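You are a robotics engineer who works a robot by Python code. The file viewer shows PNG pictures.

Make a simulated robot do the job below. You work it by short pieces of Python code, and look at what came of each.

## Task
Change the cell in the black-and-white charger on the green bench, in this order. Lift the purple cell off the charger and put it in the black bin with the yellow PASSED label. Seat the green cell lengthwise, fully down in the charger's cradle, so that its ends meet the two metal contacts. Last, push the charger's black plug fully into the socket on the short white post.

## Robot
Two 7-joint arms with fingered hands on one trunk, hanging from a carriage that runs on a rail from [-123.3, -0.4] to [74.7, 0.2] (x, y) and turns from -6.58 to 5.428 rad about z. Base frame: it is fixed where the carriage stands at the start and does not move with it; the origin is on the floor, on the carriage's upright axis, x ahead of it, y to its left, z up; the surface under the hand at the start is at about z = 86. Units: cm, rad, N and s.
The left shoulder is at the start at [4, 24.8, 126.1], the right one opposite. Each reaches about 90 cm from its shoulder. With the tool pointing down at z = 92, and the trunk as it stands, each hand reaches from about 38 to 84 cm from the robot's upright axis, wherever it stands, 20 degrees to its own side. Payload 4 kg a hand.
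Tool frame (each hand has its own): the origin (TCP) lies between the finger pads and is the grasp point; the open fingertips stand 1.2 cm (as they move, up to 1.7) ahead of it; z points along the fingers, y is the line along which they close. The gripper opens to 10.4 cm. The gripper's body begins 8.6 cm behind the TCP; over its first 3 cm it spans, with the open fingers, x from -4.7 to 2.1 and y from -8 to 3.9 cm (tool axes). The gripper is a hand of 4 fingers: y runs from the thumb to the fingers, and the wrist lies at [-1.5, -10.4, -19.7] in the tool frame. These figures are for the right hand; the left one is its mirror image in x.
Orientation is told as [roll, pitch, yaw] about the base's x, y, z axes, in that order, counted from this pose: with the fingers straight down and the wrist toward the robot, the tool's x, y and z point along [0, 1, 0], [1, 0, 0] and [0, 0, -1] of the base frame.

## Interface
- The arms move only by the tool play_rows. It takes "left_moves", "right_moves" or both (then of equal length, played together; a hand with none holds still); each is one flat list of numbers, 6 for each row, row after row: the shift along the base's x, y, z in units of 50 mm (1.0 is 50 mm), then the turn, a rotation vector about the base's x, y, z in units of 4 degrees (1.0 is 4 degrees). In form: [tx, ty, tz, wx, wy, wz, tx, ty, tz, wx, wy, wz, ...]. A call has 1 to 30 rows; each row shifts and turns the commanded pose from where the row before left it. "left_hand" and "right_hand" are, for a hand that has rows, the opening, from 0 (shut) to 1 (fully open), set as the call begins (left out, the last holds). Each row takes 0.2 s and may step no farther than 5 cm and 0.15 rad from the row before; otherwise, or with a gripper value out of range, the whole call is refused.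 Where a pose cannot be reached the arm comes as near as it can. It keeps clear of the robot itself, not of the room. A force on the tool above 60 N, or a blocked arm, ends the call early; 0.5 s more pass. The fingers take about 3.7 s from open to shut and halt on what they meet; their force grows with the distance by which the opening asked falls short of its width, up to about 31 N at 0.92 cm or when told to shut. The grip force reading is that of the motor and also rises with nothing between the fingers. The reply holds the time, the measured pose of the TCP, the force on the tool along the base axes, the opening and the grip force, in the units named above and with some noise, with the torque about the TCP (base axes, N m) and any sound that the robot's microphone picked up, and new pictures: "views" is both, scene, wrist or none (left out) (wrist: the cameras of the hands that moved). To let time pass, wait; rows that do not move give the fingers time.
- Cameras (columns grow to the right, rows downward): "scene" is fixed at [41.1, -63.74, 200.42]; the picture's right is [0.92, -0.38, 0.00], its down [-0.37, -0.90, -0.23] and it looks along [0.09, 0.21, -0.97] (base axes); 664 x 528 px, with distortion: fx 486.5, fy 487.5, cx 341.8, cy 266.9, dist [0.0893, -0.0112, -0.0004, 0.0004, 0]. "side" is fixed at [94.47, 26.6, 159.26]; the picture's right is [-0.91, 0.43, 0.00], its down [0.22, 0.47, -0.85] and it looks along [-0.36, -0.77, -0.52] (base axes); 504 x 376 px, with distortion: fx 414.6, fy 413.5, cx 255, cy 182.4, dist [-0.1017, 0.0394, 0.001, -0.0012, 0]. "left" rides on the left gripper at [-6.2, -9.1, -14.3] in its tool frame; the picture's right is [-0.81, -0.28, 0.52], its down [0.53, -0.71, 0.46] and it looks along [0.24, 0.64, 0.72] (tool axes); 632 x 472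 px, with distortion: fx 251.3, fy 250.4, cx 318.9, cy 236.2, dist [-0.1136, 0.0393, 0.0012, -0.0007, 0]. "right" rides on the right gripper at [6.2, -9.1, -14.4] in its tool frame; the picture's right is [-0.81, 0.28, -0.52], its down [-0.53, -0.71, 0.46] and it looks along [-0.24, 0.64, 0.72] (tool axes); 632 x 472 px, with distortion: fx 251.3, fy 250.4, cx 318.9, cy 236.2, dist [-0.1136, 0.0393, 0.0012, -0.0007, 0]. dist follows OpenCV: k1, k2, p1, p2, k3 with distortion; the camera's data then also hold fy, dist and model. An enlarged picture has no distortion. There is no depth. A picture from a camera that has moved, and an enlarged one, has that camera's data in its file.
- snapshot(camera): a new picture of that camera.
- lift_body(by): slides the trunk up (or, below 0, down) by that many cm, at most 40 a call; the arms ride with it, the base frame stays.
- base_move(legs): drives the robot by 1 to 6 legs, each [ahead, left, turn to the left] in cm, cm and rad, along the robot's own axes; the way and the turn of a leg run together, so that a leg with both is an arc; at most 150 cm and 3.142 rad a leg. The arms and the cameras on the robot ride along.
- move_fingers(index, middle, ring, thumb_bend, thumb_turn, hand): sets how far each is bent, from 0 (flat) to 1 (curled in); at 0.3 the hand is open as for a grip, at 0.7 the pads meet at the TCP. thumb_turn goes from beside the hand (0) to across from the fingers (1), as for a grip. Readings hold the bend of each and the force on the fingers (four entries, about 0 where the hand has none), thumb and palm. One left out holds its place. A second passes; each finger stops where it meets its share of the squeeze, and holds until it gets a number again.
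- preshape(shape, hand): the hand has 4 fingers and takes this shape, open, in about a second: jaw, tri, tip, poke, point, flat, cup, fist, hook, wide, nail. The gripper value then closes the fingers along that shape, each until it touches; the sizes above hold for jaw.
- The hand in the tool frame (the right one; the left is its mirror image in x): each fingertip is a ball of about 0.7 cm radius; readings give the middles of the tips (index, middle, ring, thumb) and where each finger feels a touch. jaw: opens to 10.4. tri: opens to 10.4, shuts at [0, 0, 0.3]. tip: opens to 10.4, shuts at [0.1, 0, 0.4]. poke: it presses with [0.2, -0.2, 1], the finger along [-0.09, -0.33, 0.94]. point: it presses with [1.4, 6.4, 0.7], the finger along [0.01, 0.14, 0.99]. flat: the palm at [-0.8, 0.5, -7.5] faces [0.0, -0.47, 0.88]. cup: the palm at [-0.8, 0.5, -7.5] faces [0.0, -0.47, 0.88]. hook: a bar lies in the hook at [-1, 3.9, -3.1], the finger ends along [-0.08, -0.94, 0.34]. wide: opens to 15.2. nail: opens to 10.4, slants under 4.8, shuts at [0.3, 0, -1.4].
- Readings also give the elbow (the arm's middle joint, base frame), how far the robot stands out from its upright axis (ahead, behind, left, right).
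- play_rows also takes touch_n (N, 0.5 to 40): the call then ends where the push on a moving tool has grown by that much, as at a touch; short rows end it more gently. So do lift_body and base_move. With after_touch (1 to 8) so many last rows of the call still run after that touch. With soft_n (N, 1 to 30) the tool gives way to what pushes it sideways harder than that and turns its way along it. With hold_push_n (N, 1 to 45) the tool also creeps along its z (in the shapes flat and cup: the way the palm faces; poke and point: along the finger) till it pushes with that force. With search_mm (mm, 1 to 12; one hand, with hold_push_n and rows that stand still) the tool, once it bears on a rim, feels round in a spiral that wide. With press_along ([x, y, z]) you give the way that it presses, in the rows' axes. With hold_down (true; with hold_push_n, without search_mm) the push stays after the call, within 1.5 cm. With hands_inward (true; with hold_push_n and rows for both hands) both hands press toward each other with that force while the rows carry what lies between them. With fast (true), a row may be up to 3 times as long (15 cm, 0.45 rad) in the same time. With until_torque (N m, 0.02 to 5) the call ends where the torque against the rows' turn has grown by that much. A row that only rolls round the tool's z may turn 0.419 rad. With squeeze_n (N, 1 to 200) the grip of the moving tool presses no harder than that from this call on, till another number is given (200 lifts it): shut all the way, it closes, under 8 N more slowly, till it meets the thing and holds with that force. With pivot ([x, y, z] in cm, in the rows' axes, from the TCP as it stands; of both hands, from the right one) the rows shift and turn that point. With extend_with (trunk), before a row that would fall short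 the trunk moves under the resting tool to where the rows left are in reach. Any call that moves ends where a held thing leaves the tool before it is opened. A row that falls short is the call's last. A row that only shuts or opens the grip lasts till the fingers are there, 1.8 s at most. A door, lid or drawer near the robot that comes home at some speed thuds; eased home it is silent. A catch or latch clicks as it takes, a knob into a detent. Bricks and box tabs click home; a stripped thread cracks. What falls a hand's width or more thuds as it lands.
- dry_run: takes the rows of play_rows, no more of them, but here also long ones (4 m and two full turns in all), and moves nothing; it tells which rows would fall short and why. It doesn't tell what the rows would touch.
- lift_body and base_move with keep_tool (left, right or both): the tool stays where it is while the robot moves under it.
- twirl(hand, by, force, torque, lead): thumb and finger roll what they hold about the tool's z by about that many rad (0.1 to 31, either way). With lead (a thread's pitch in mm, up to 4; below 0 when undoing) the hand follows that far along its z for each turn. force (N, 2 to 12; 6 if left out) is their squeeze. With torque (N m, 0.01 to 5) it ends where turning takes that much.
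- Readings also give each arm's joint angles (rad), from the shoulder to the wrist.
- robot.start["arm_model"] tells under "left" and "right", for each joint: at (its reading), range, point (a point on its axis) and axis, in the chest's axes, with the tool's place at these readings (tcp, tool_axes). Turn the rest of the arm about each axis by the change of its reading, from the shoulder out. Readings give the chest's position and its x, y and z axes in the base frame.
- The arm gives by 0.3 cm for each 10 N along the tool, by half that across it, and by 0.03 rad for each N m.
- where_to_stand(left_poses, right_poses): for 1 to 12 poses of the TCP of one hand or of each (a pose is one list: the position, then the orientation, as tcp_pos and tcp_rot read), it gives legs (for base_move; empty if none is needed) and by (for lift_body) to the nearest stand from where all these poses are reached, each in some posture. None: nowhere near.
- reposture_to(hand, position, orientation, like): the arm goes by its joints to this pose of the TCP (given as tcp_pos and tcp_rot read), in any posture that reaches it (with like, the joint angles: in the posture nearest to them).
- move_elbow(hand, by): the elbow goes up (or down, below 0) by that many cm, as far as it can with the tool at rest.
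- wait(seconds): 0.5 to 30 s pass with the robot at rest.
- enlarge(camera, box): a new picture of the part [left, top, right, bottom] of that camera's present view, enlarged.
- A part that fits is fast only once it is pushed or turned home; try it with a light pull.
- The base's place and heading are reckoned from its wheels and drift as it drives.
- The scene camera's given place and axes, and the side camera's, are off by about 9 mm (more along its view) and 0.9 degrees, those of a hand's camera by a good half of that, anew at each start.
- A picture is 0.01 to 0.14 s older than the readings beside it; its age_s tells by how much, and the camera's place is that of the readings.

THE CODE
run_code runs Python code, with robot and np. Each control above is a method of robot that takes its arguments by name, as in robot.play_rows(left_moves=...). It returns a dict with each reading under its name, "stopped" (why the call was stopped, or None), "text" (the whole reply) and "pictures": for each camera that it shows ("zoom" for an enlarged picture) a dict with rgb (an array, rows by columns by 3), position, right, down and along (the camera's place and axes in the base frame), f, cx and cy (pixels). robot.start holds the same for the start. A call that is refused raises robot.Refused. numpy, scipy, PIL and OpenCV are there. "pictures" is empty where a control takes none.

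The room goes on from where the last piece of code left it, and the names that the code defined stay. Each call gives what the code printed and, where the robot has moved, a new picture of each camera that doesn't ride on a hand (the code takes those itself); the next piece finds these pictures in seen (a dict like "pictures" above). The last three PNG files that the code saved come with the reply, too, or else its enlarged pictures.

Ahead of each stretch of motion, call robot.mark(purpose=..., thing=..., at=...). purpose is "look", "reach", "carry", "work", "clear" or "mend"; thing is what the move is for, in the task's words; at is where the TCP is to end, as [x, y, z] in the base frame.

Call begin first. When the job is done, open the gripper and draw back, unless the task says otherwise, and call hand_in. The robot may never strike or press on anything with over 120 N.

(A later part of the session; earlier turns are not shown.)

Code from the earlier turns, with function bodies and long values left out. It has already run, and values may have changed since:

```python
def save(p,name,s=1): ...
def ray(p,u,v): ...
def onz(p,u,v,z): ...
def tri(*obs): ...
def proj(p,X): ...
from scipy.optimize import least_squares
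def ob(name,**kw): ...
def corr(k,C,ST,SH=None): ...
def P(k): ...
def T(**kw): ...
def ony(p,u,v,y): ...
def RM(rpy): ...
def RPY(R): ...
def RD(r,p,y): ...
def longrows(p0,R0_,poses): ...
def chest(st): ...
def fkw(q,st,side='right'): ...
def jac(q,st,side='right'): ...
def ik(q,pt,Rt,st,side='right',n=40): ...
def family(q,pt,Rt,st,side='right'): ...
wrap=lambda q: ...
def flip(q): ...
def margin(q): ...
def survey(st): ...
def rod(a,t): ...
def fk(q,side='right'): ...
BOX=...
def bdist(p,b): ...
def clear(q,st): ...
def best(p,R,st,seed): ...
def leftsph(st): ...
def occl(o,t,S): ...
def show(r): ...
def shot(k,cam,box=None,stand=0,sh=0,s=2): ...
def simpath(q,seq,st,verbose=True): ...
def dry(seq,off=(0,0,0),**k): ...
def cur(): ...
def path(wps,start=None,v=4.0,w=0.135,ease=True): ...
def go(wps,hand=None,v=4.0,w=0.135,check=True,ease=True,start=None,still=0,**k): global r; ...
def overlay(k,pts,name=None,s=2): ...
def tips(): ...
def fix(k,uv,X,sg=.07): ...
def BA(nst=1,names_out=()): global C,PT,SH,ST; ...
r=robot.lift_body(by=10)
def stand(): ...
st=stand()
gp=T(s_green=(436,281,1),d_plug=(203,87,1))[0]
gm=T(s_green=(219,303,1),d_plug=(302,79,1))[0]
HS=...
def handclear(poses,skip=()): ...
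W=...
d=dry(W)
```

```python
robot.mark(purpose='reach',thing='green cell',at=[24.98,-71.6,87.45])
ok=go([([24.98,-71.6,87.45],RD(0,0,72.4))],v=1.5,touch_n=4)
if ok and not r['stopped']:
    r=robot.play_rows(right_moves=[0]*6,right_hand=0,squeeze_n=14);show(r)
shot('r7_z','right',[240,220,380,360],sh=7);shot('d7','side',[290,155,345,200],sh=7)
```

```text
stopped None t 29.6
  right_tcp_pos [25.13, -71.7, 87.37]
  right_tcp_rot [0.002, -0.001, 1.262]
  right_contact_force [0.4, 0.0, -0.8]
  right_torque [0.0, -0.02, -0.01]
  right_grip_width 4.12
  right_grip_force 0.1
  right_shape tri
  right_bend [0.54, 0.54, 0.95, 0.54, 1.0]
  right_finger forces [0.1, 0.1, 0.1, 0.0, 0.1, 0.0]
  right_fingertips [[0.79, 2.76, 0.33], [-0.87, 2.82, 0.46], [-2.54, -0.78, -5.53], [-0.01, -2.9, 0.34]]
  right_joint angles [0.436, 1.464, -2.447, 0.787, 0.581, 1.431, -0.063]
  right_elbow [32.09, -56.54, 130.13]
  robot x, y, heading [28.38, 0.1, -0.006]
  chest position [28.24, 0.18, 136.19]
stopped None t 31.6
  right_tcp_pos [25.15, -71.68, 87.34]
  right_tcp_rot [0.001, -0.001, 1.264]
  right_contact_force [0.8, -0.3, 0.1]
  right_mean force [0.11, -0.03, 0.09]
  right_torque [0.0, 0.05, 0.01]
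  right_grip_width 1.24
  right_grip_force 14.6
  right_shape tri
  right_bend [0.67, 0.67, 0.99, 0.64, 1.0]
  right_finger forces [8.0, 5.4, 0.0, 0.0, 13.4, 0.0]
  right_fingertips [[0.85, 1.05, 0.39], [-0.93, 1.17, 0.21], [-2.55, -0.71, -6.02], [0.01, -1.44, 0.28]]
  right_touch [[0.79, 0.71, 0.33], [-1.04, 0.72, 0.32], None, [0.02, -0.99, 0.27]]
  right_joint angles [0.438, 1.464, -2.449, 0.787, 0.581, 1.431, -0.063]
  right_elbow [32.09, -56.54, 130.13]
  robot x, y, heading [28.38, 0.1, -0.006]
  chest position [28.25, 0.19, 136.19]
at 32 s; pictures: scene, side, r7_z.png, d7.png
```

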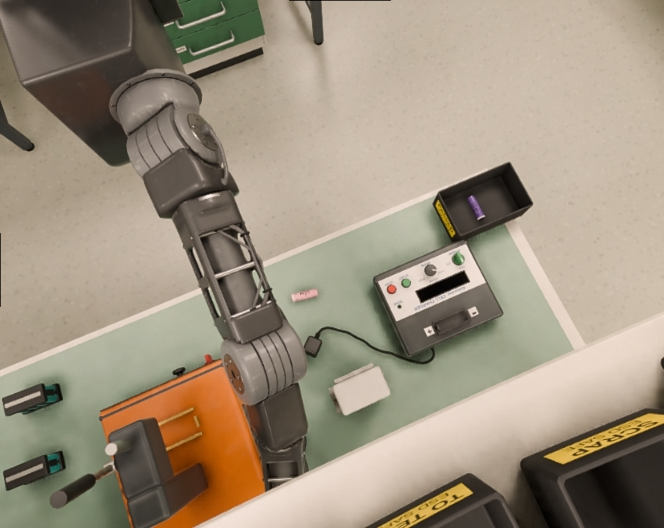

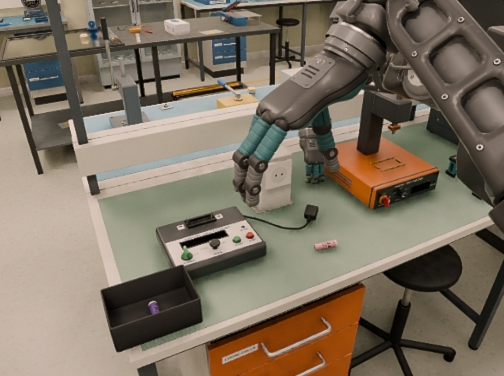

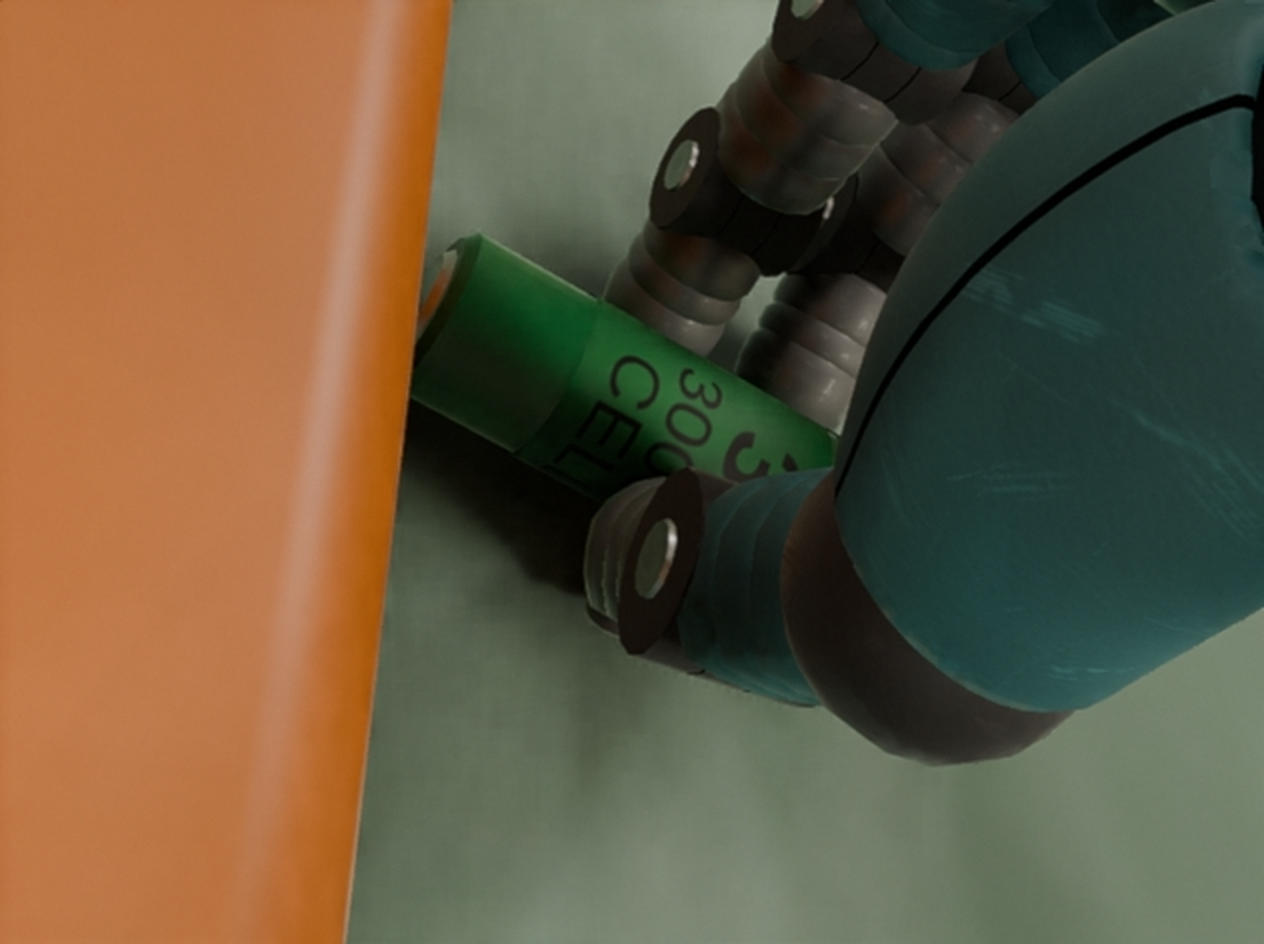

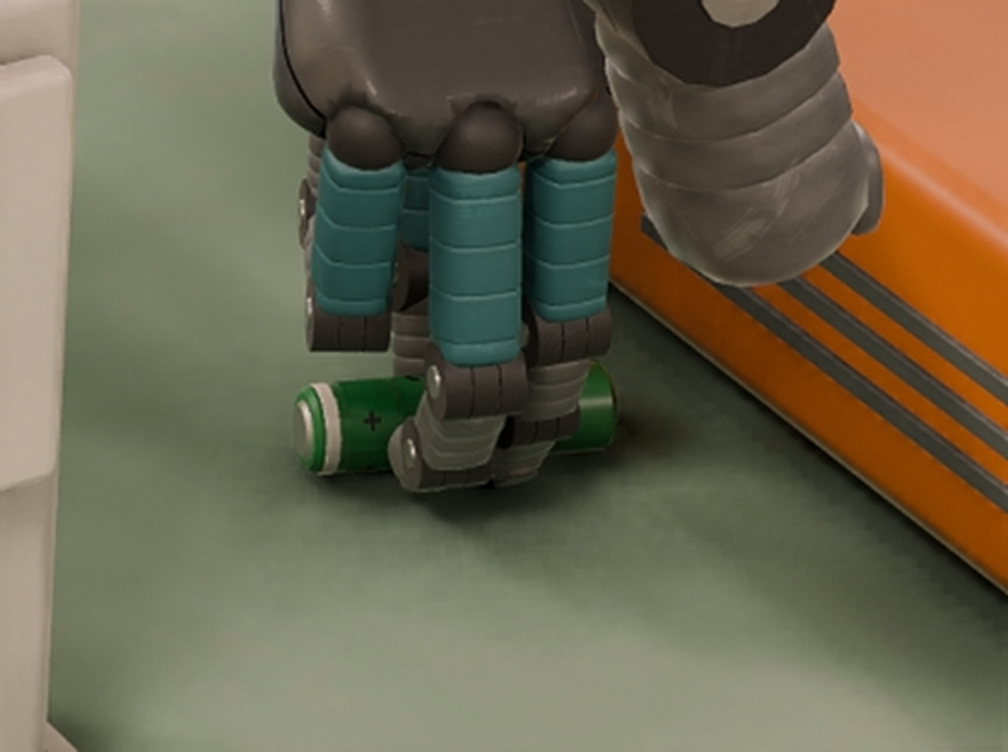

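```python
st=stand()
PL=[([68.96,-61.35,93],RD(0,0,-90)),([68.96,-61.35,98],RD(0,0,-90)),([54,-54,98],RD(0,0,-65)),([38.3,-54,95],RD(0,0,-45)),([38.3,-54,89.8],RD(0,0,-45)),([38.3,-54,94],RD(0,0,-45)),([44,-56,98.8],RD(-65,0,0)),([44,-61.3,98.8],RD(-65,0,0))]
OPT={}
for nm,ys in dict(a=(65,30,-40),b=(55,0,-60),c=(70,45,-10),d=(35,-25,-70)).items():
    X=[([25.8,-71,92],RD(0,0,72)),([27.5,-66,96],RD(0,0,70)),([36,-55.5,98],RD(0,0,ys[0])),([52,-54,99],RD(0,0,ys[1])),([64,-58.5,99],RD(0,0,ys[2])),([68.96,-61.4,96.5],RD(0,0,-90))]
    OPT[nm]=X;print(nm);dry(X);dry(X+PL);handclear(path(X));simpath(np.array(r['right_joint angles']),X,st)
```

```text
a
every row is in reach
every row is in reach
{'wbase': (2.0, (0, -4.5, -6)), 'whead': (5.8, (6.6, -10.2, -15.6)), 'post': (2.3, (0, -4.5, -6)), 'beam': (7.6, (-1.5, -10.4, -19.7)), 'charger': (1.6, (0.9, 2.9, 0.3)), 'table': (2.0, (0.9, 2.9, 0.3))}
[ 25.8 -71.   92. ] [ 0.  0. 72.] True [ 0.52  1.71 -2.22  1.01  0.24  1.33  0.05] 0.22 [ 29. -57. 137.] 5.4 shelf
[ 27.5 -66.   96. ] [ 0.  0. 70.] True [ 0.4   1.95 -1.96  1.39  0.09  1.16  0.15] 0.46 [ 27. -56. 145.] 3.0 shelf
[ 36.  -55.5  98. ] [ 0.  0. 65.] True [ 0.27  2.14 -1.67  1.89  0.1   0.84  0.34] 0.42 [ 28. -54. 151.] 3.4 shelf
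[ 52. -54.  99.] [ 0.  0. 30.] True [ 0.27  2.11 -1.38  2.01  0.42  0.42  0.79] 0.42 [ 29. -54. 150.] 3.4 post
[ 64.  -58.5  99. ] [  0.   0. -40.] True [ 1.05  1.85 -1.67  2.06  0.59 -0.73  1.5 ] 0.42 [ 26. -57. 139.] 4.8 post
[ 68.96 -61.4   96.5 ] [  0.   0. -90.] True [ 1.    1.48 -1.51  1.74  0.79 -1.35  2.09] 0.47 [ 37. -57. 133.] 6.9 shelf
b
every row is in reach
every row is in reach
{'wbase': (2.0, (0, -4.5, -6)), 'whead': (5.8, (6.6, -10.2, -15.6)), 'post': (2.7, (-3, 1, -3.5)), 'beam': (7.6, (-1.5, -10.4, -19.7)), 'charger': (1.6, (0.9, 2.9, 0.3)), 'table': (2.0, (0, -2.9, 0.3))}
[ 25.8 -71.   92. ] [ 0.  0. 72.] True [ 0.52  1.71 -2.22  1.01  0.24  1.33  0.05] 0.22 [ 29. -57. 137.] 5.4 shelf
[ 27.5 -66.   96. ] [ 0.  0. 70.] True [ 0.4   1.95 -1.96  1.39  0.09  1.16  0.15] 0.46 [ 27. -56. 145.] 3.0 shelf
[ 36.  -55.5  98. ] [ 0.  0. 55.] True [ 0.3   2.16 -1.73  1.91  0.23  0.8   0.35] 0.41 [ 27. -54. 151.] 3.4 shelf
[ 52. -54.  99.] [0. 0. 0.] True [ 0.85  2.17 -1.77  2.19  0.95 -0.05  0.5 ] 0.32 [ 20. -53. 146.] 3.8 post
[ 64.  -58.5  99. ] [  0.   0. -60.] True [ 1.37  1.79 -1.92  2.07  0.59 -1.07  1.74] 0.31 [ 28. -57. 136.] 6.2 wlever
[ 68.96 -61.4   96.5 ] [  0.   0. -90.] True [ 1.22  1.48 -1.74  1.74  0.8  -1.33  2.11] 0.49 [ 37. -57. 134.] 7.3 shelf
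c
every row is in reach
every row is in reach
{'wbase': (2.0, (0, -4.5, -6)), 'whead': (5.8, (6.6, -10.2, -15.6)), 'post': (1.9, (0, -4.5, -6)), 'beam': (7.7, (-1.5, -10.4, -19.7)), 'charger': (1.6, (0.9, 2.9, 0.3)), 'table': (2.1, (0, -2.9, 0.3))}
[ 25.8 -71.   92. ] [ 0.  0. 72.] True [ 0.52  1.71 -2.22  1.01  0.24  1.33  0.05] 0.22 [ 29. -57. 137.] 5.4 shelf
[ 27.5 -66.   96. ] [ 0.  0. 70.] True [ 0.4   1.95 -1.96  1.39  0.09  1.16  0.15] 0.46 [ 27. -56. 145.] 3.0 shelf
[ 36.  -55.5  98. ] [ 0.  0. 70.] True [ 0.25  2.13 -1.64  1.88  0.03  0.86  0.34] 0.43 [ 28. -54. 150.] 3.4 shelf
[ 52. -54.  99.] [ 0.  0. 45.] True [ 0.19  2.08 -1.29  1.93  0.19  0.58  0.83] 0.43 [ 30. -55. 149.] 3.3 post
[ 64.  -58.5  99. ] [  0.   0. -10.] True [ 0.32  1.94 -1.15  1.94  0.62 -0.15  1.24] 0.49 [ 30. -56. 145.] 4.4 post
[ 68.96 -61.4   96.5 ] [  0.   0. -90.] True [ 0.63  1.47 -1.11  1.74  0.76 -1.37  2.07] 0.54 [ 37. -57. 132.] 6.7 shelf
d
every row is in reach
every row is in reach
{'wbase': (2.0, (0, -4.5, -6)), 'whead': (5.8, (6.6, -10.2, -15.6)), 'wlever': (9.2, (6.6, -10.2, -15.6)), 'post': (2.4, (-3, 1, -3.5)), 'beam': (7.6, (-1.5, -10.4, -19.7)), 'charger': (1.6, (0.9, 2.9, 0.3)), 'table': (2.0, (0.9, 2.9, 0.3))}
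[ 25.8 -71.   92. ] [ 0.  0. 72.] True [ 0.52  1.71 -2.22  1.01  0.24  1.33  0.05] 0.22 [ 29. -57. 137.] 5.4 shelf
[ 27.5 -66.   96. ] [ 0.  0. 70.] True [ 0.4   1.95 -1.96  1.39  0.09  1.16  0.15] 0.46 [ 27. -56. 145.] 3.0 shelf
[ 36.  -55.5  98. ] [ 0.  0. 35.] True [ 0.34  2.19 -1.83  1.98  0.53  0.71  0.33] 0.37 [ 26. -53. 152.] 3.4 shelf
[ 52. -54.  99.] [  0.   0. -25.] True [ 1.58  2.38 -2.17  2.31  0.65 -0.61  0.78] 0.15 [ 10. -49. 134.] 3.3 wlever
[ 64.  -58.5  99. ] [  0.   0. -70.] True [ 1.53  1.75 -2.05  2.05  0.62 -1.21  1.86] 0.21 [ 29. -57. 135.] 2.6 wlever
[ 68.96 -61.4   96.5 ] [  0.   0. -90.] True [ 1.36  1.48 -1.89  1.74  0.81 -1.32  2.11] 0.53 [ 38. -57. 134.] 7.6 shelf
at 32 s; pictures: scene, side
```

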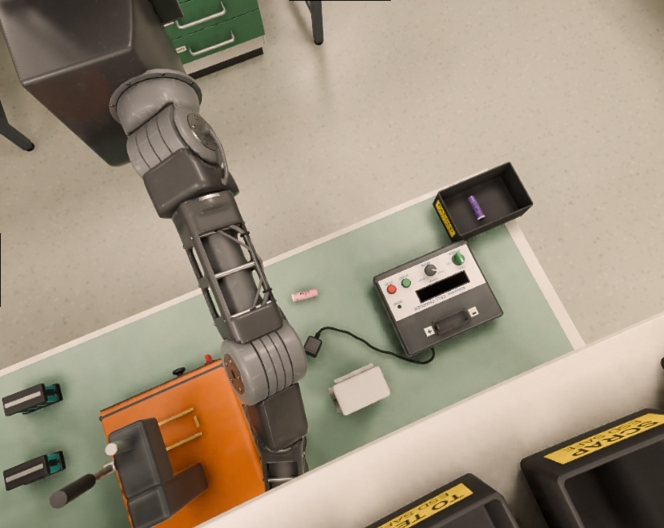

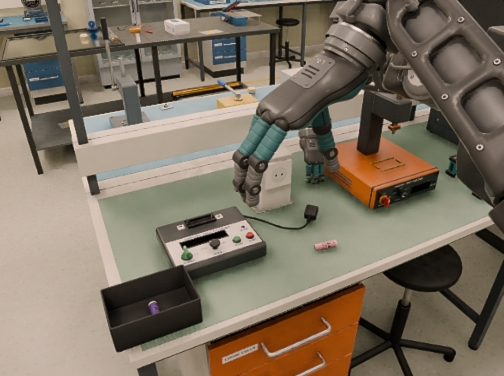

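```python
X=[([25.9,-71,92],RD(0,0,72)),([27.5,-65.5,96],RD(0,0,70)),([36,-54.3,98.5],RD(0,0,64)),([52,-53,100],RD(0,0,28)),([64,-58,99.5],RD(0,0,-40)),([68.96,-61.5,96.0],RD(0,0,-89.7))]
handclear(path(X))
robot.mark(purpose='carry',thing='green cell',at=[68.96,-61.5,92.9])
go(X,w=0.135)
shot('R8','right',sh=8);shot('r8_z','right',[225,225,385,385],sh=8);shot('d8','side',[168,185,240,245],sh=8)
```

```text
{'wbase': (2.1, (0, -4.5, -6)), 'whead': (5.7, (6.6, -10.2, -15.6)), 'post': (3.6, (-3, 1, -3.5)), 'beam': (7.6, (-1.5, -10.4, -19.7)), 'charger': (1.1, (0.9, 2.9, 0.3)), 'table': (2.0, (0.9, 2.9, 0.3))}
stopped None t 37.9
  right_tcp_pos [69.01, -61.35, 96.17]
  right_tcp_rot [-0.004, 0.0, -1.57]
  right_contact_force [-0.1, 0.9, -0.8]
  right_torque [0.02, -0.02, -0.01]
  right_grip_width 1.13
  right_grip_force 13.4
  right_shape tri
  right_bend [0.67, 0.67, 1.0, 0.64, 1.0]
  right_finger forces [8.3, 5.0, 0.0, 0.1, 13.3, 0.0]
  right_fingertips [[0.97, 0.98, 0.5], [-0.88, 1.19, 0.45], [-2.51, -0.4, -6.65], [-0.1, -1.58, 0.28]]
  right_touch [[0.86, 0.59, 0.39], [-0.85, 0.67, 0.45], None, [-0.02, -1.12, 0.31]]
  right_joint angles [0.901, 1.473, -1.41, 1.731, 0.784, -1.346, 2.084]
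  right_elbow [36.99, -56.81, 132.54]
  robot x, y, heading [28.38, 0.1, -0.006]
  chest position [28.31, 0.11, 136.36]
at 38 s; pictures: scene, side, R8.png, r8_z.png, d8.png
```

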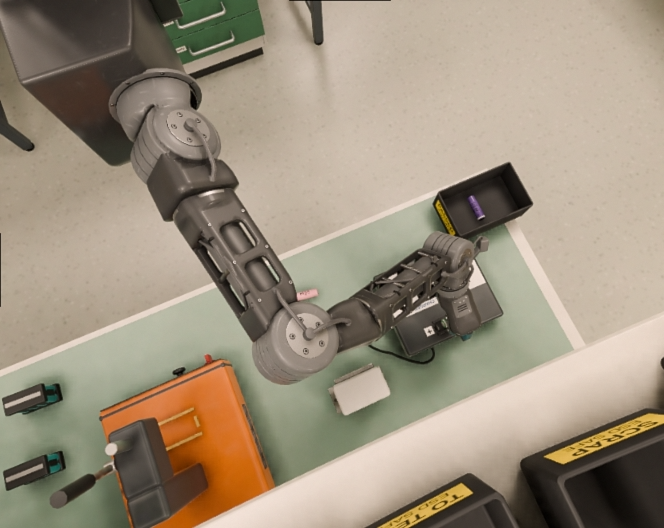

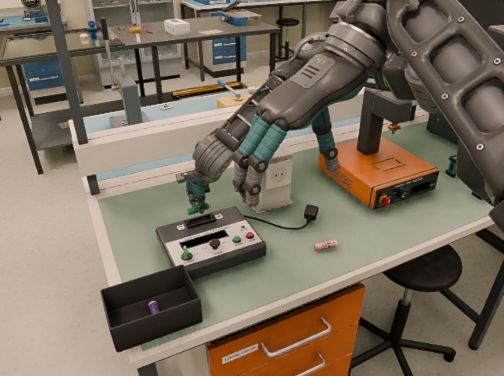

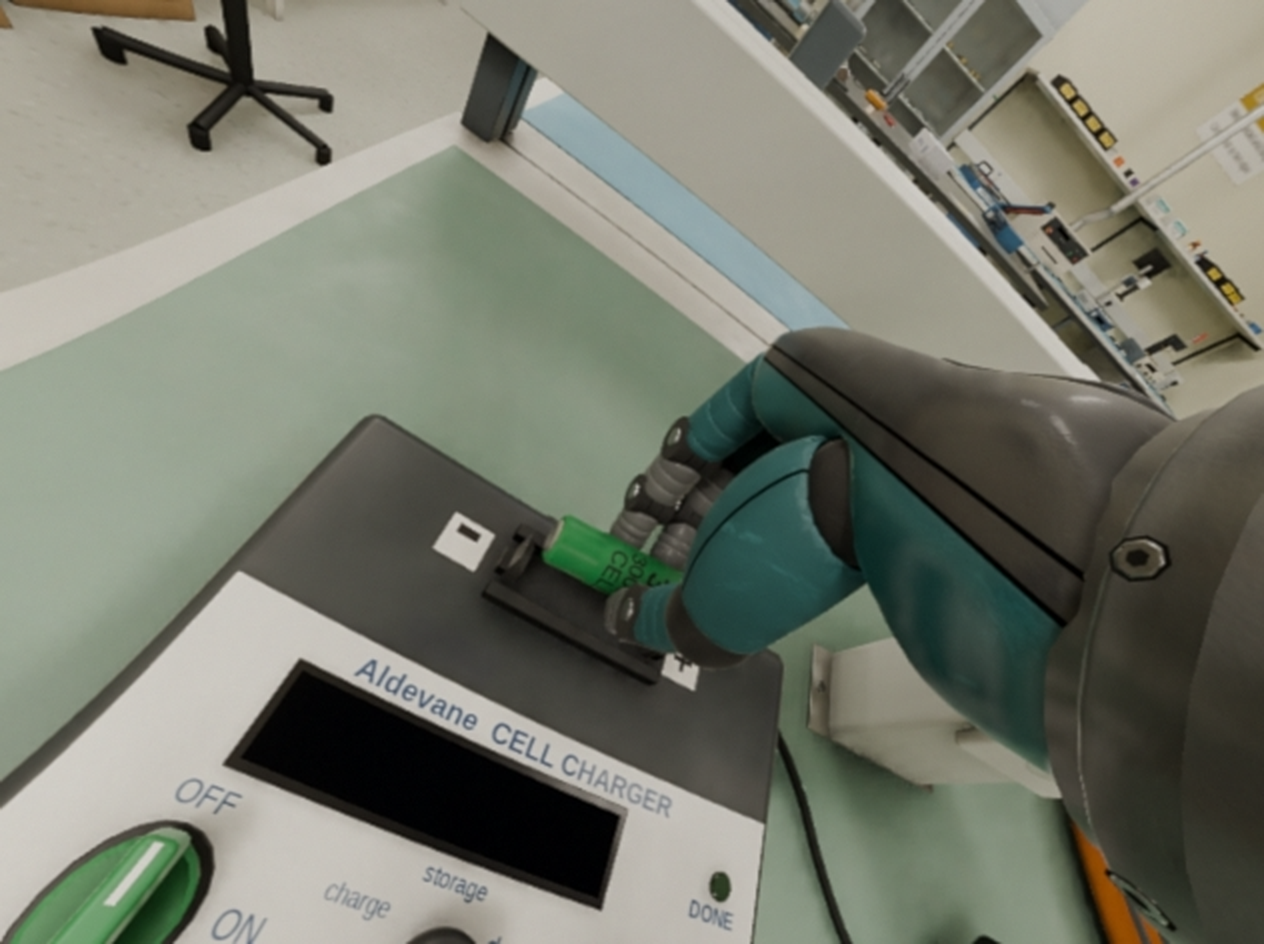

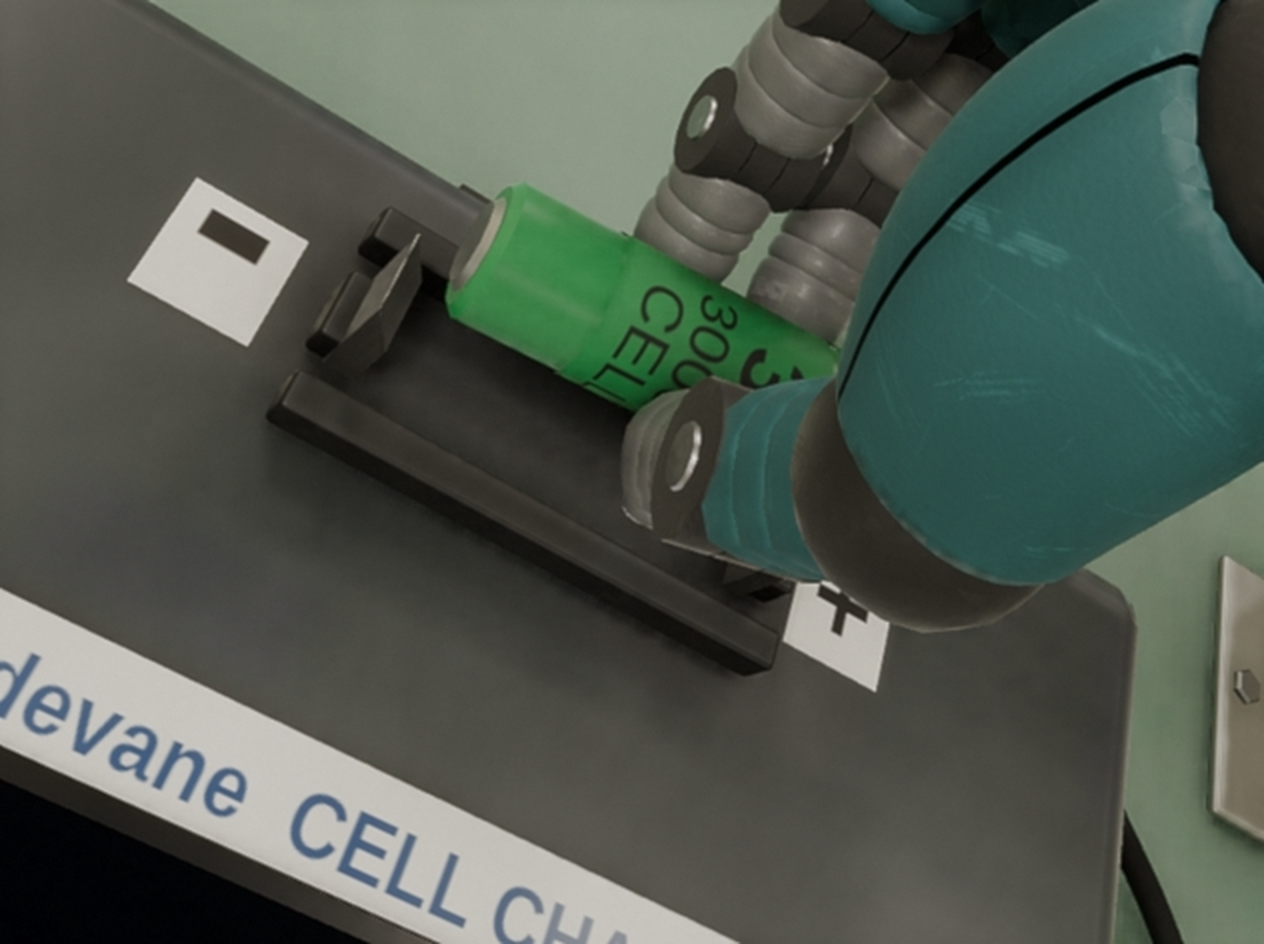

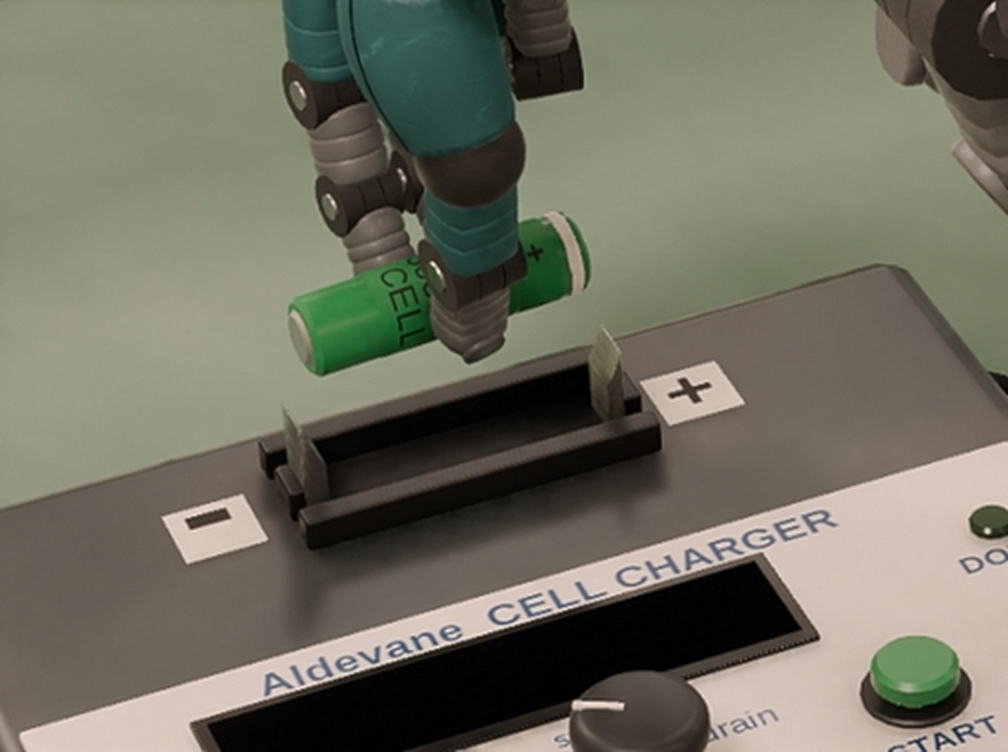

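```python
for n,uv in dict(mi1=(127,281),mi2=(197,178),mi3=(247,346),mi4=(309,240),pl1=(783,640),pl2=(875,691),cm2=(419,234),foot2=(1210,810)).items(): ob(n,r8_z=uv)
for n,uv in dict(w1=(765,823),w2=(240,571),dp1=(602,910),dp2=(628,809),dp3=(300,658),dp4=(222,765)).items(): ob(n,R8=uv)
for n,uv in dict(mi1=(184,565),mi2=(162,515),mi3=(269,541),mi4=(244,494),pl1=(670,425),pl2=(746,403),pl3=(716,361),plus=(690,391)).items(): ob(n,d8=uv)
ob('screw2',r8_z=(1247,686),d_post=(242,544))
BA(1,['plus','w1','w2','cp1','cp2','cm1','cm2','ra1','ra2','rb1','rb2','foot1','foot2'])
def R2_(k,u,v): return ray(P(k),(u+.5)/2-.5,(v+.5)/2-.5)
def fitcyl(edges,ends,x0):
    def f(x):
        a=x[:3];d=np.array([-1,x[3],x[4]]);d/=np.linalg.norm(d);e=[]
        for k,u,v in edges:
            o,dd=R2_(k,u,v);n=np.cross(d,dd);n/=np.linalg.norm(n);e.append(abs((o-a)@n)-x[5])
        for k,u,v in ends:
            o,dd=R2_(k,u,v);e+=list(np.cross(a-o,dd))
        return e
    s=least_squares(f,x0);print(s.x,np.abs(s.fun).max());return s.x
x=fitcyl([('r8_z',527,185),('r8_z',625,235),('r8_z',835,346),('r8_z',455,320),('r8_z',555,370),('r8_z',630,411),('d8',303,294),('d8',380,267),('d8',540,216),('d8',328,373),('d8',425,342),('d8',570,295)],[('r8_z',476,246),('d8',300,338)],[72.2,-61.2,95.8,0,0,.9])
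cc=(PT['ra1']+PT['ra2']+PT['rb1']+PT['rb2'])/4;print('cradle',cc,(PT['cp1']+PT['cp2']+PT['cm1']+PT['cm2'])/4)
print(cur())
shot('s8','scene',[420,298,484,346],sh=8)
```

```text
fix r2_z [-0.07 -0.02]
  fix r2_z [-0.02  0.01]
  fix d2 [-0.02  0.03]
  fix d2 [-0.04 -0.05]
cost 114 334
[[ 0.398  0.437 -1.386  0.443 -0.004  0.98 ]
 [ 0.104  0.366 -0.298  0.053  0.305  0.883]
 [ 0.1    0.421  0.596 -0.348  0.058  0.081]
 [-0.098  0.035  0.329  0.417  0.026  0.021]]
[[-0.07  -0.101  0.001]]
plus [ 63.52 -61.57  91.11] [0.05 0.06 0.08]
w1 [ 57.66 -56.58  91.23] [0.05 0.06 0.09]
w2 [ 80.15 -56.47  91.3 ] [0.06 0.06 0.09]
cp1 [ 65.33 -60.86  93.14] [0.05 0.06 0.09]
cp2 [ 65.34 -61.98  93.17] [0.05 0.06 0.08]
cm1 [ 72.63 -60.84  93.42] [0.05 0.05 0.08]
cm2 [ 72.62 -62.01  93.45] [0.05 0.05 0.08]
ra1 [ 64.91 -60.03  91.87] [0.05 0.05 0.08]
ra2 [ 72.91 -60.01  91.86] [0.05 0.06 0.08]
rb1 [ 64.93 -62.85  91.82] [0.06 0.06 0.11]
rb2 [ 72.93 -62.81  91.85] [0.05 0.06 0.08]
foot1 [ 37.49 -64.01  86.27] [0.08 0.1  0.13]
foot2 [ 50.36 -63.95  86.26] [0.07 0.08 0.11]
[ 72.305 -61.012  95.723  -0.072   0.006   0.902] 0.03429876908645646
cradle [ 68.921 -61.424  91.846] [ 68.981 -61.421  93.295]
(array([ 69.01, -61.35,  96.17]), array([[ 1.   ,  0.001, -0.004],
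       [ 0.001, -1.   , -0.   ],
       [-0.004,  0.   , -1.   ]]))
at 38 s; pictures: s8.png
```

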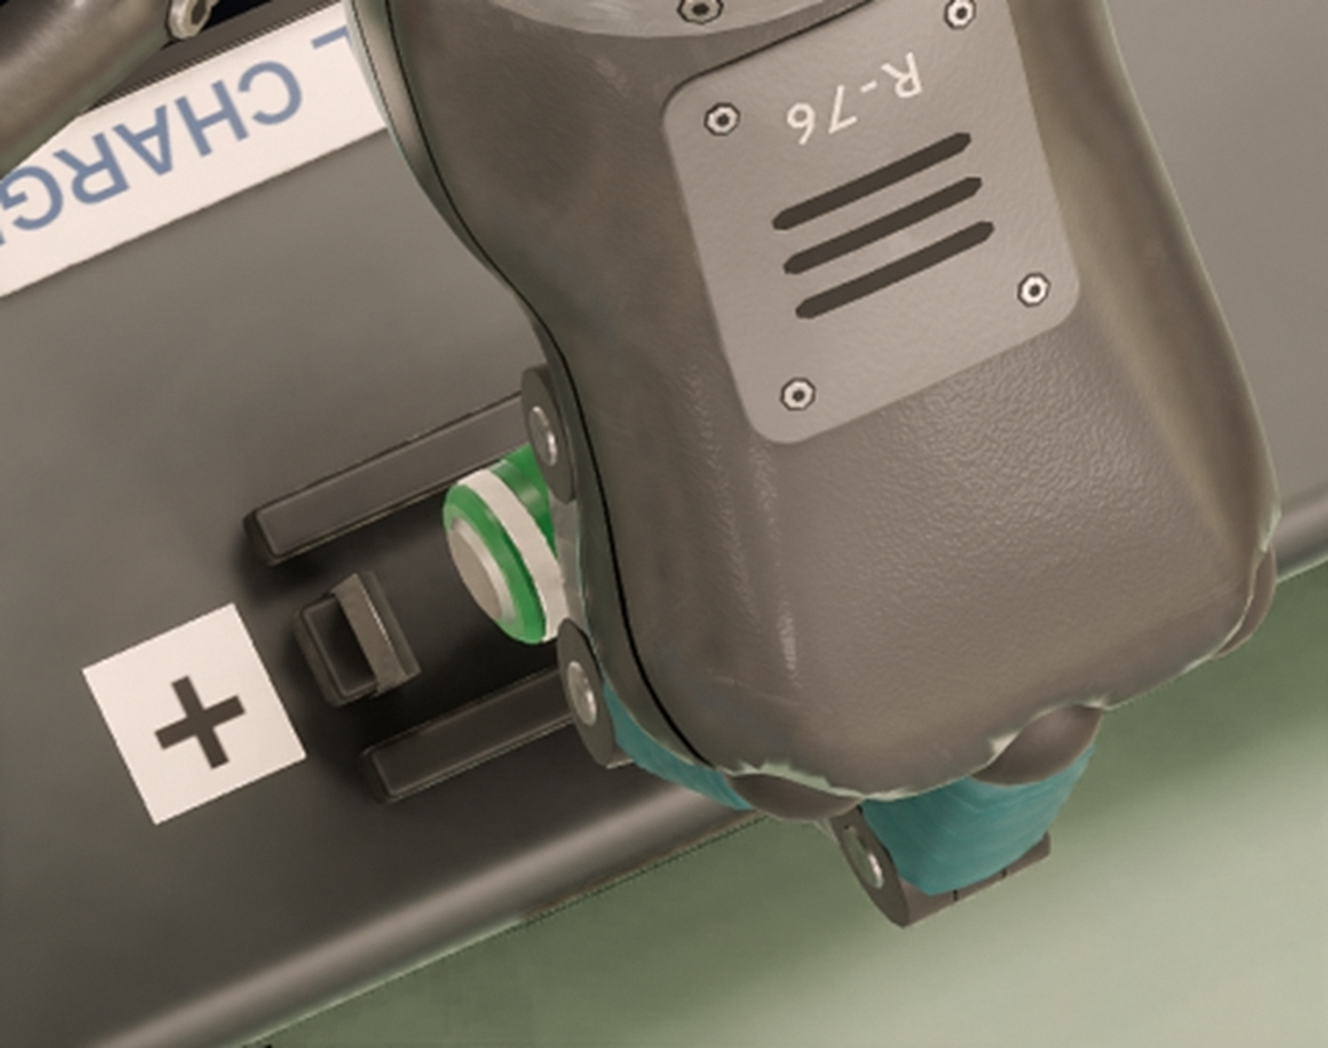

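```python
def oz(k,u,v,z): return onz(P(k),(u+.5)/2-.5,(v+.5)/2-.5,z)
print('plus end',oz('s8',471,568,95.76))
for z in (91.2,92.1): print('knee+',oz('s_cr',396,622,z),'base-',oz('s_cr',911,396,z),'knee-',oz('s_cr',925,390,z))
print(T(s_cr=(899,343),d_cr=(306,378),r8_z=(381,310)),T(s_cr=(372,572),d_cr=(741,272)),T(s_cr=(418,672),d_cr=(711,222)))
```

```text
plus end [ 65.855 -61.373  95.76 ]
knee+ [ 65.918 -61.439  91.2  ] base- [ 72.117 -61.446  91.2  ] knee- [ 72.286 -61.447  91.2  ]
knee+ [ 65.716 -61.464  92.1  ] base- [ 71.865 -61.471  92.1  ] knee- [ 72.032 -61.473  92.1  ]
(array([ 72.14, -61.11,  92.3 ]), [0.27, 0.12, 0.38]) (array([ 65.69, -60.87,  92.12]), [0.02, 0.02]) (array([ 65.67, -62.04,  92.23]), [0.0, 0.0])
at 38 s; pictures: none, as the robot has not moved
```

```python
robot.mark(purpose='carry',thing='green cell',at=[68.87,-61.57,92.8])
CMD=(np.array([68.98,-61.42,96.1]),cur()[1])
go([([68.87,-61.57,94.4],RD(0,0,-93.4))],v=1.0,w=.04,start=CMD)
shot('r9_z','right',[225,225,385,385],sh=9);shot('d9','side',[168,185,240,245],sh=9);shot('s9','scene',[420,298,484,346],sh=9)
```

```text
stopped None t 39.1
  right_tcp_pos [68.99, -61.63, 94.36]
  right_tcp_rot [0.003, 0.0, -1.627]
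  right_contact_force [-0.4, -0.8, -0.5]
  right_torque [0.03, -0.01, 0.0]
  right_grip_width 1.14
  right_grip_force 14.1
  right_shape tri
  right_bend [0.67, 0.67, 1.0, 0.64, 1.0]
  right_finger forces [8.8, 5.0, 0.0, 0.0, 14.0, 0.0]
  right_fingertips [[0.97, 0.98, 0.5], [-0.88, 1.19, 0.45], [-2.51, -0.4, -6.65], [-0.1, -1.58, 0.28]]
  right_touch [[0.91, 0.64, 0.39], [-0.9, 0.75, 0.32], None, [-0.04, -1.11, 0.3]]
  right_joint angles [0.878, 1.438, -1.417, 1.686, 0.782, -1.342, 2.143]
  right_elbow [38.0, -56.61, 131.85]
  robot x, y, heading [28.38, 0.1, -0.006]
  chest position [28.31, 0.1, 136.36]
at 39 s; pictures: scene, side, r9_z.png, d9.png, s9.png
```

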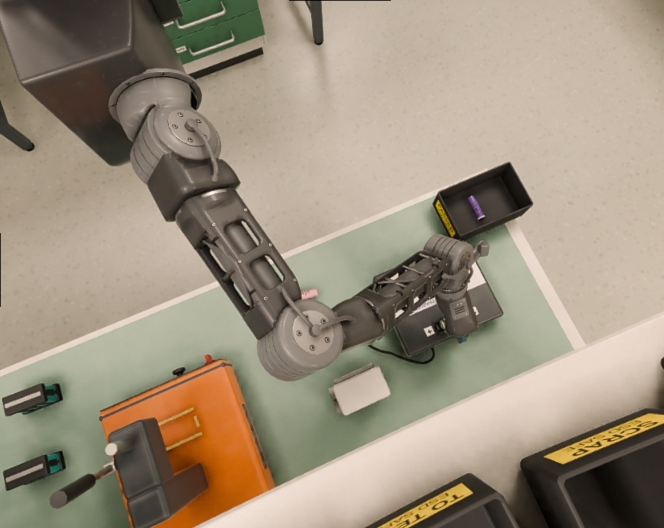

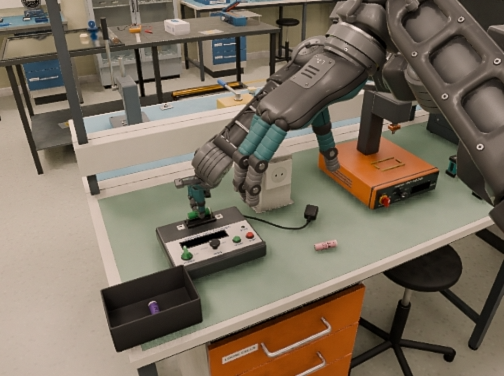

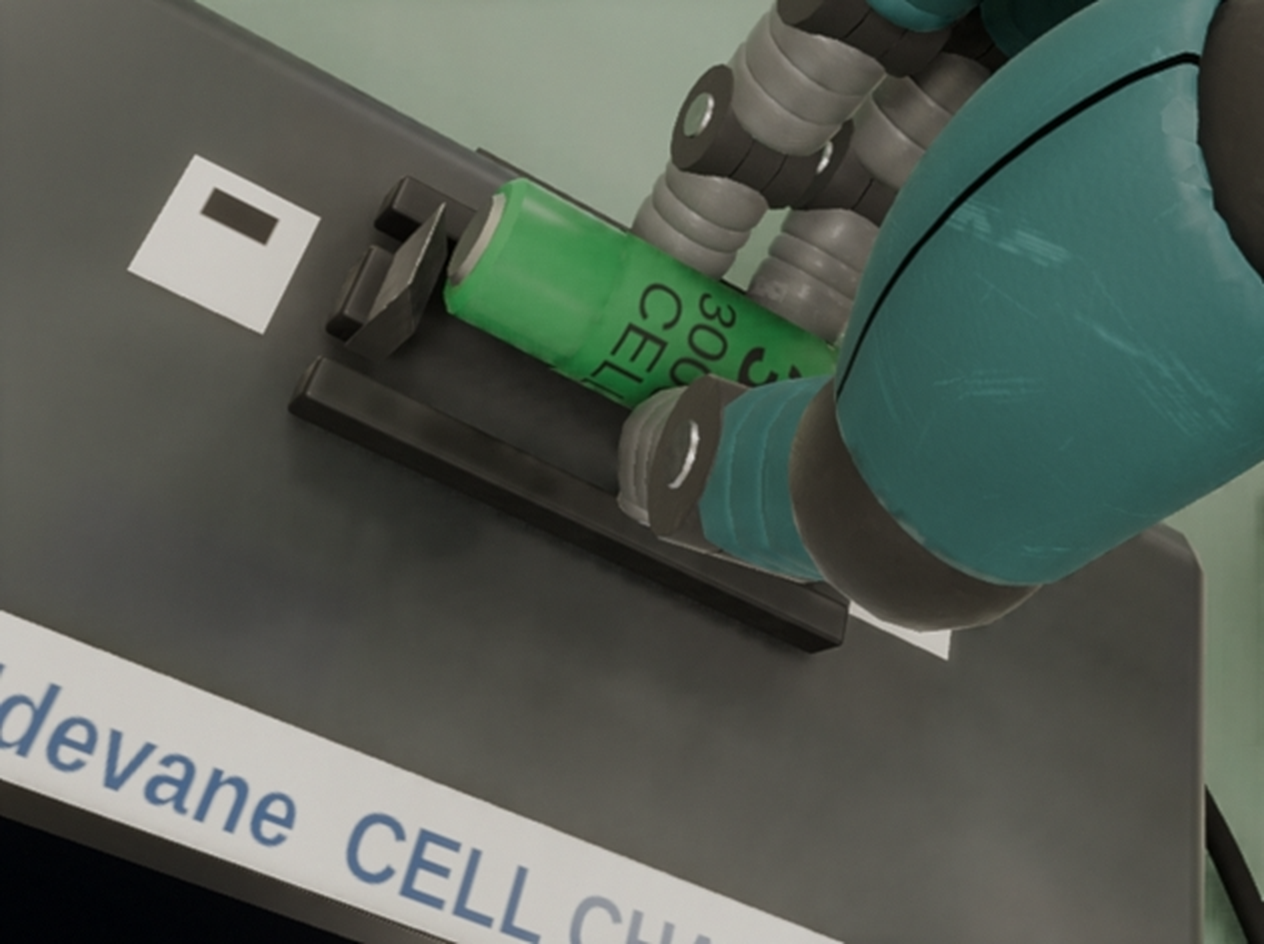

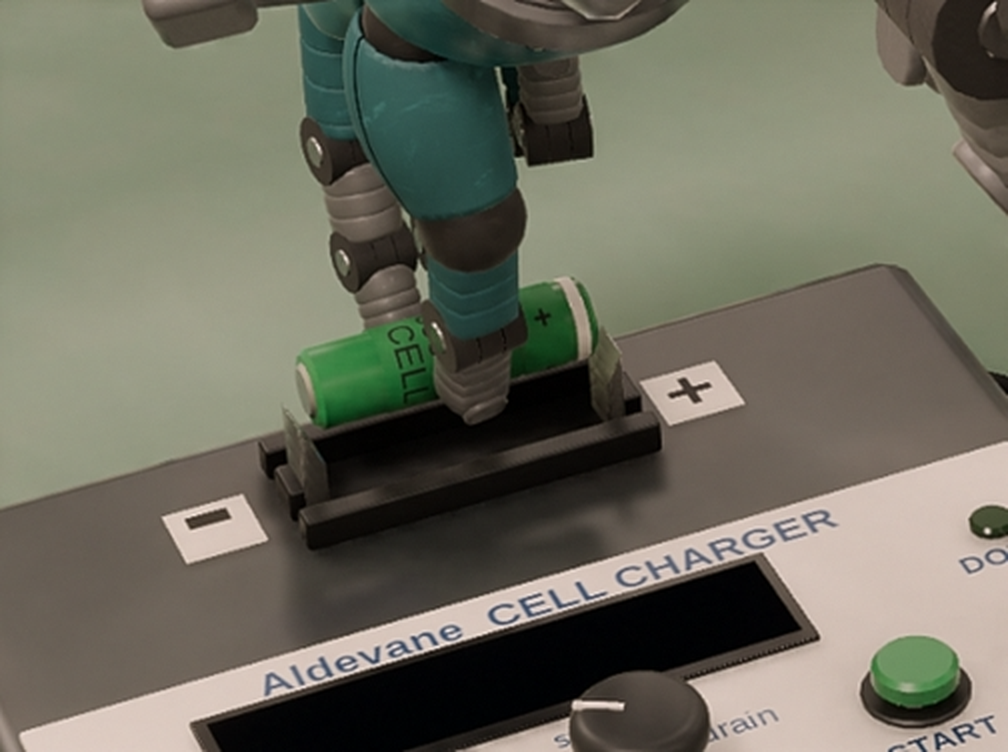

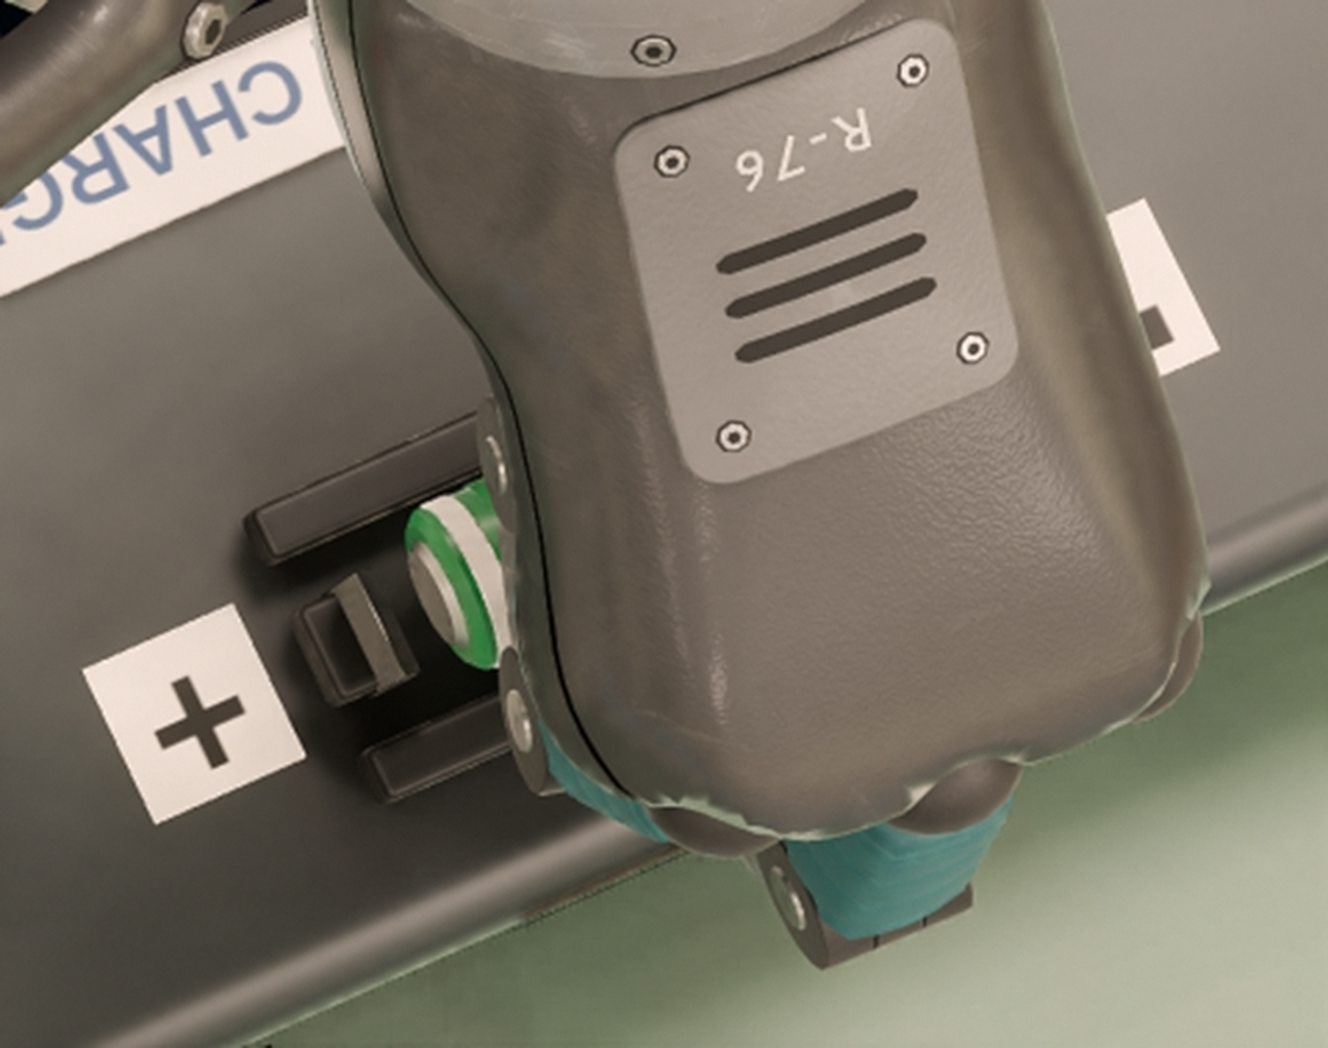

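```python
print(oz('s9',432,592,93.95),T(r9_z=(474,241),d9=(306,389)))
robot.mark(purpose='work',thing='green cell',at=[68.87,-61.6,92.7])
r=robot.play_rows(right_moves=[-.02,.004,-.05,0,0,0]+[0,0,-.04,0,0,0]*9,touch_n=12);show(r)
shot('r10_z','right',[225,225,385,385],sh=10);shot('d10','side',[174,198,226,241],sh=10);shot('s10','scene',[420,298,484,346],sh=10)
```

```text
[ 65.788 -61.383  93.95 ] (array([ 72.22, -61.53,  94.02]), [0.04, 0.04])
stopped stopped in row 10 (right hand): the force on the tool changed by as much as was asked; the commanded pose now lies on the row's line, as far along as the tool got t 41.8
  right_tcp_pos [68.68, -61.59, 92.95]
  right_tcp_rot [0.003, 0.0, -1.627]
  right_contact_force [-0.2, -0.8, 0.4]
  right_torque [-0.04, -0.02, 0.01]
  right_grip_width 1.17
  right_grip_force 13.9
  right_shape tri
  right_bend [0.68, 0.67, 1.0, 0.63, 1.0]
  right_finger forces [10.3, 4.4, 0.1, 0.0, 13.2, 0.1]
  right_fingertips [[0.81, 0.96, 0.46], [-0.85, 1.07, 0.3], [-2.51, -0.4, -6.65], [0.02, -1.68, 0.32]]
  right_touch [[0.78, 0.62, 0.52], [-0.85, 0.63, 0.28], None, [-0.07, -1.16, 0.37]]
  right_joint angles [0.855, 1.417, -1.422, 1.662, 0.768, -1.323, 2.159]
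  right_elbow [38.44, -56.49, 131.12]
  robot x, y, heading [28.38, 0.1, -0.006]
  chest position [28.31, 0.09, 136.35]
at 42 s; pictures: scene, side, r10_z.png, d10.png, s10.png
```

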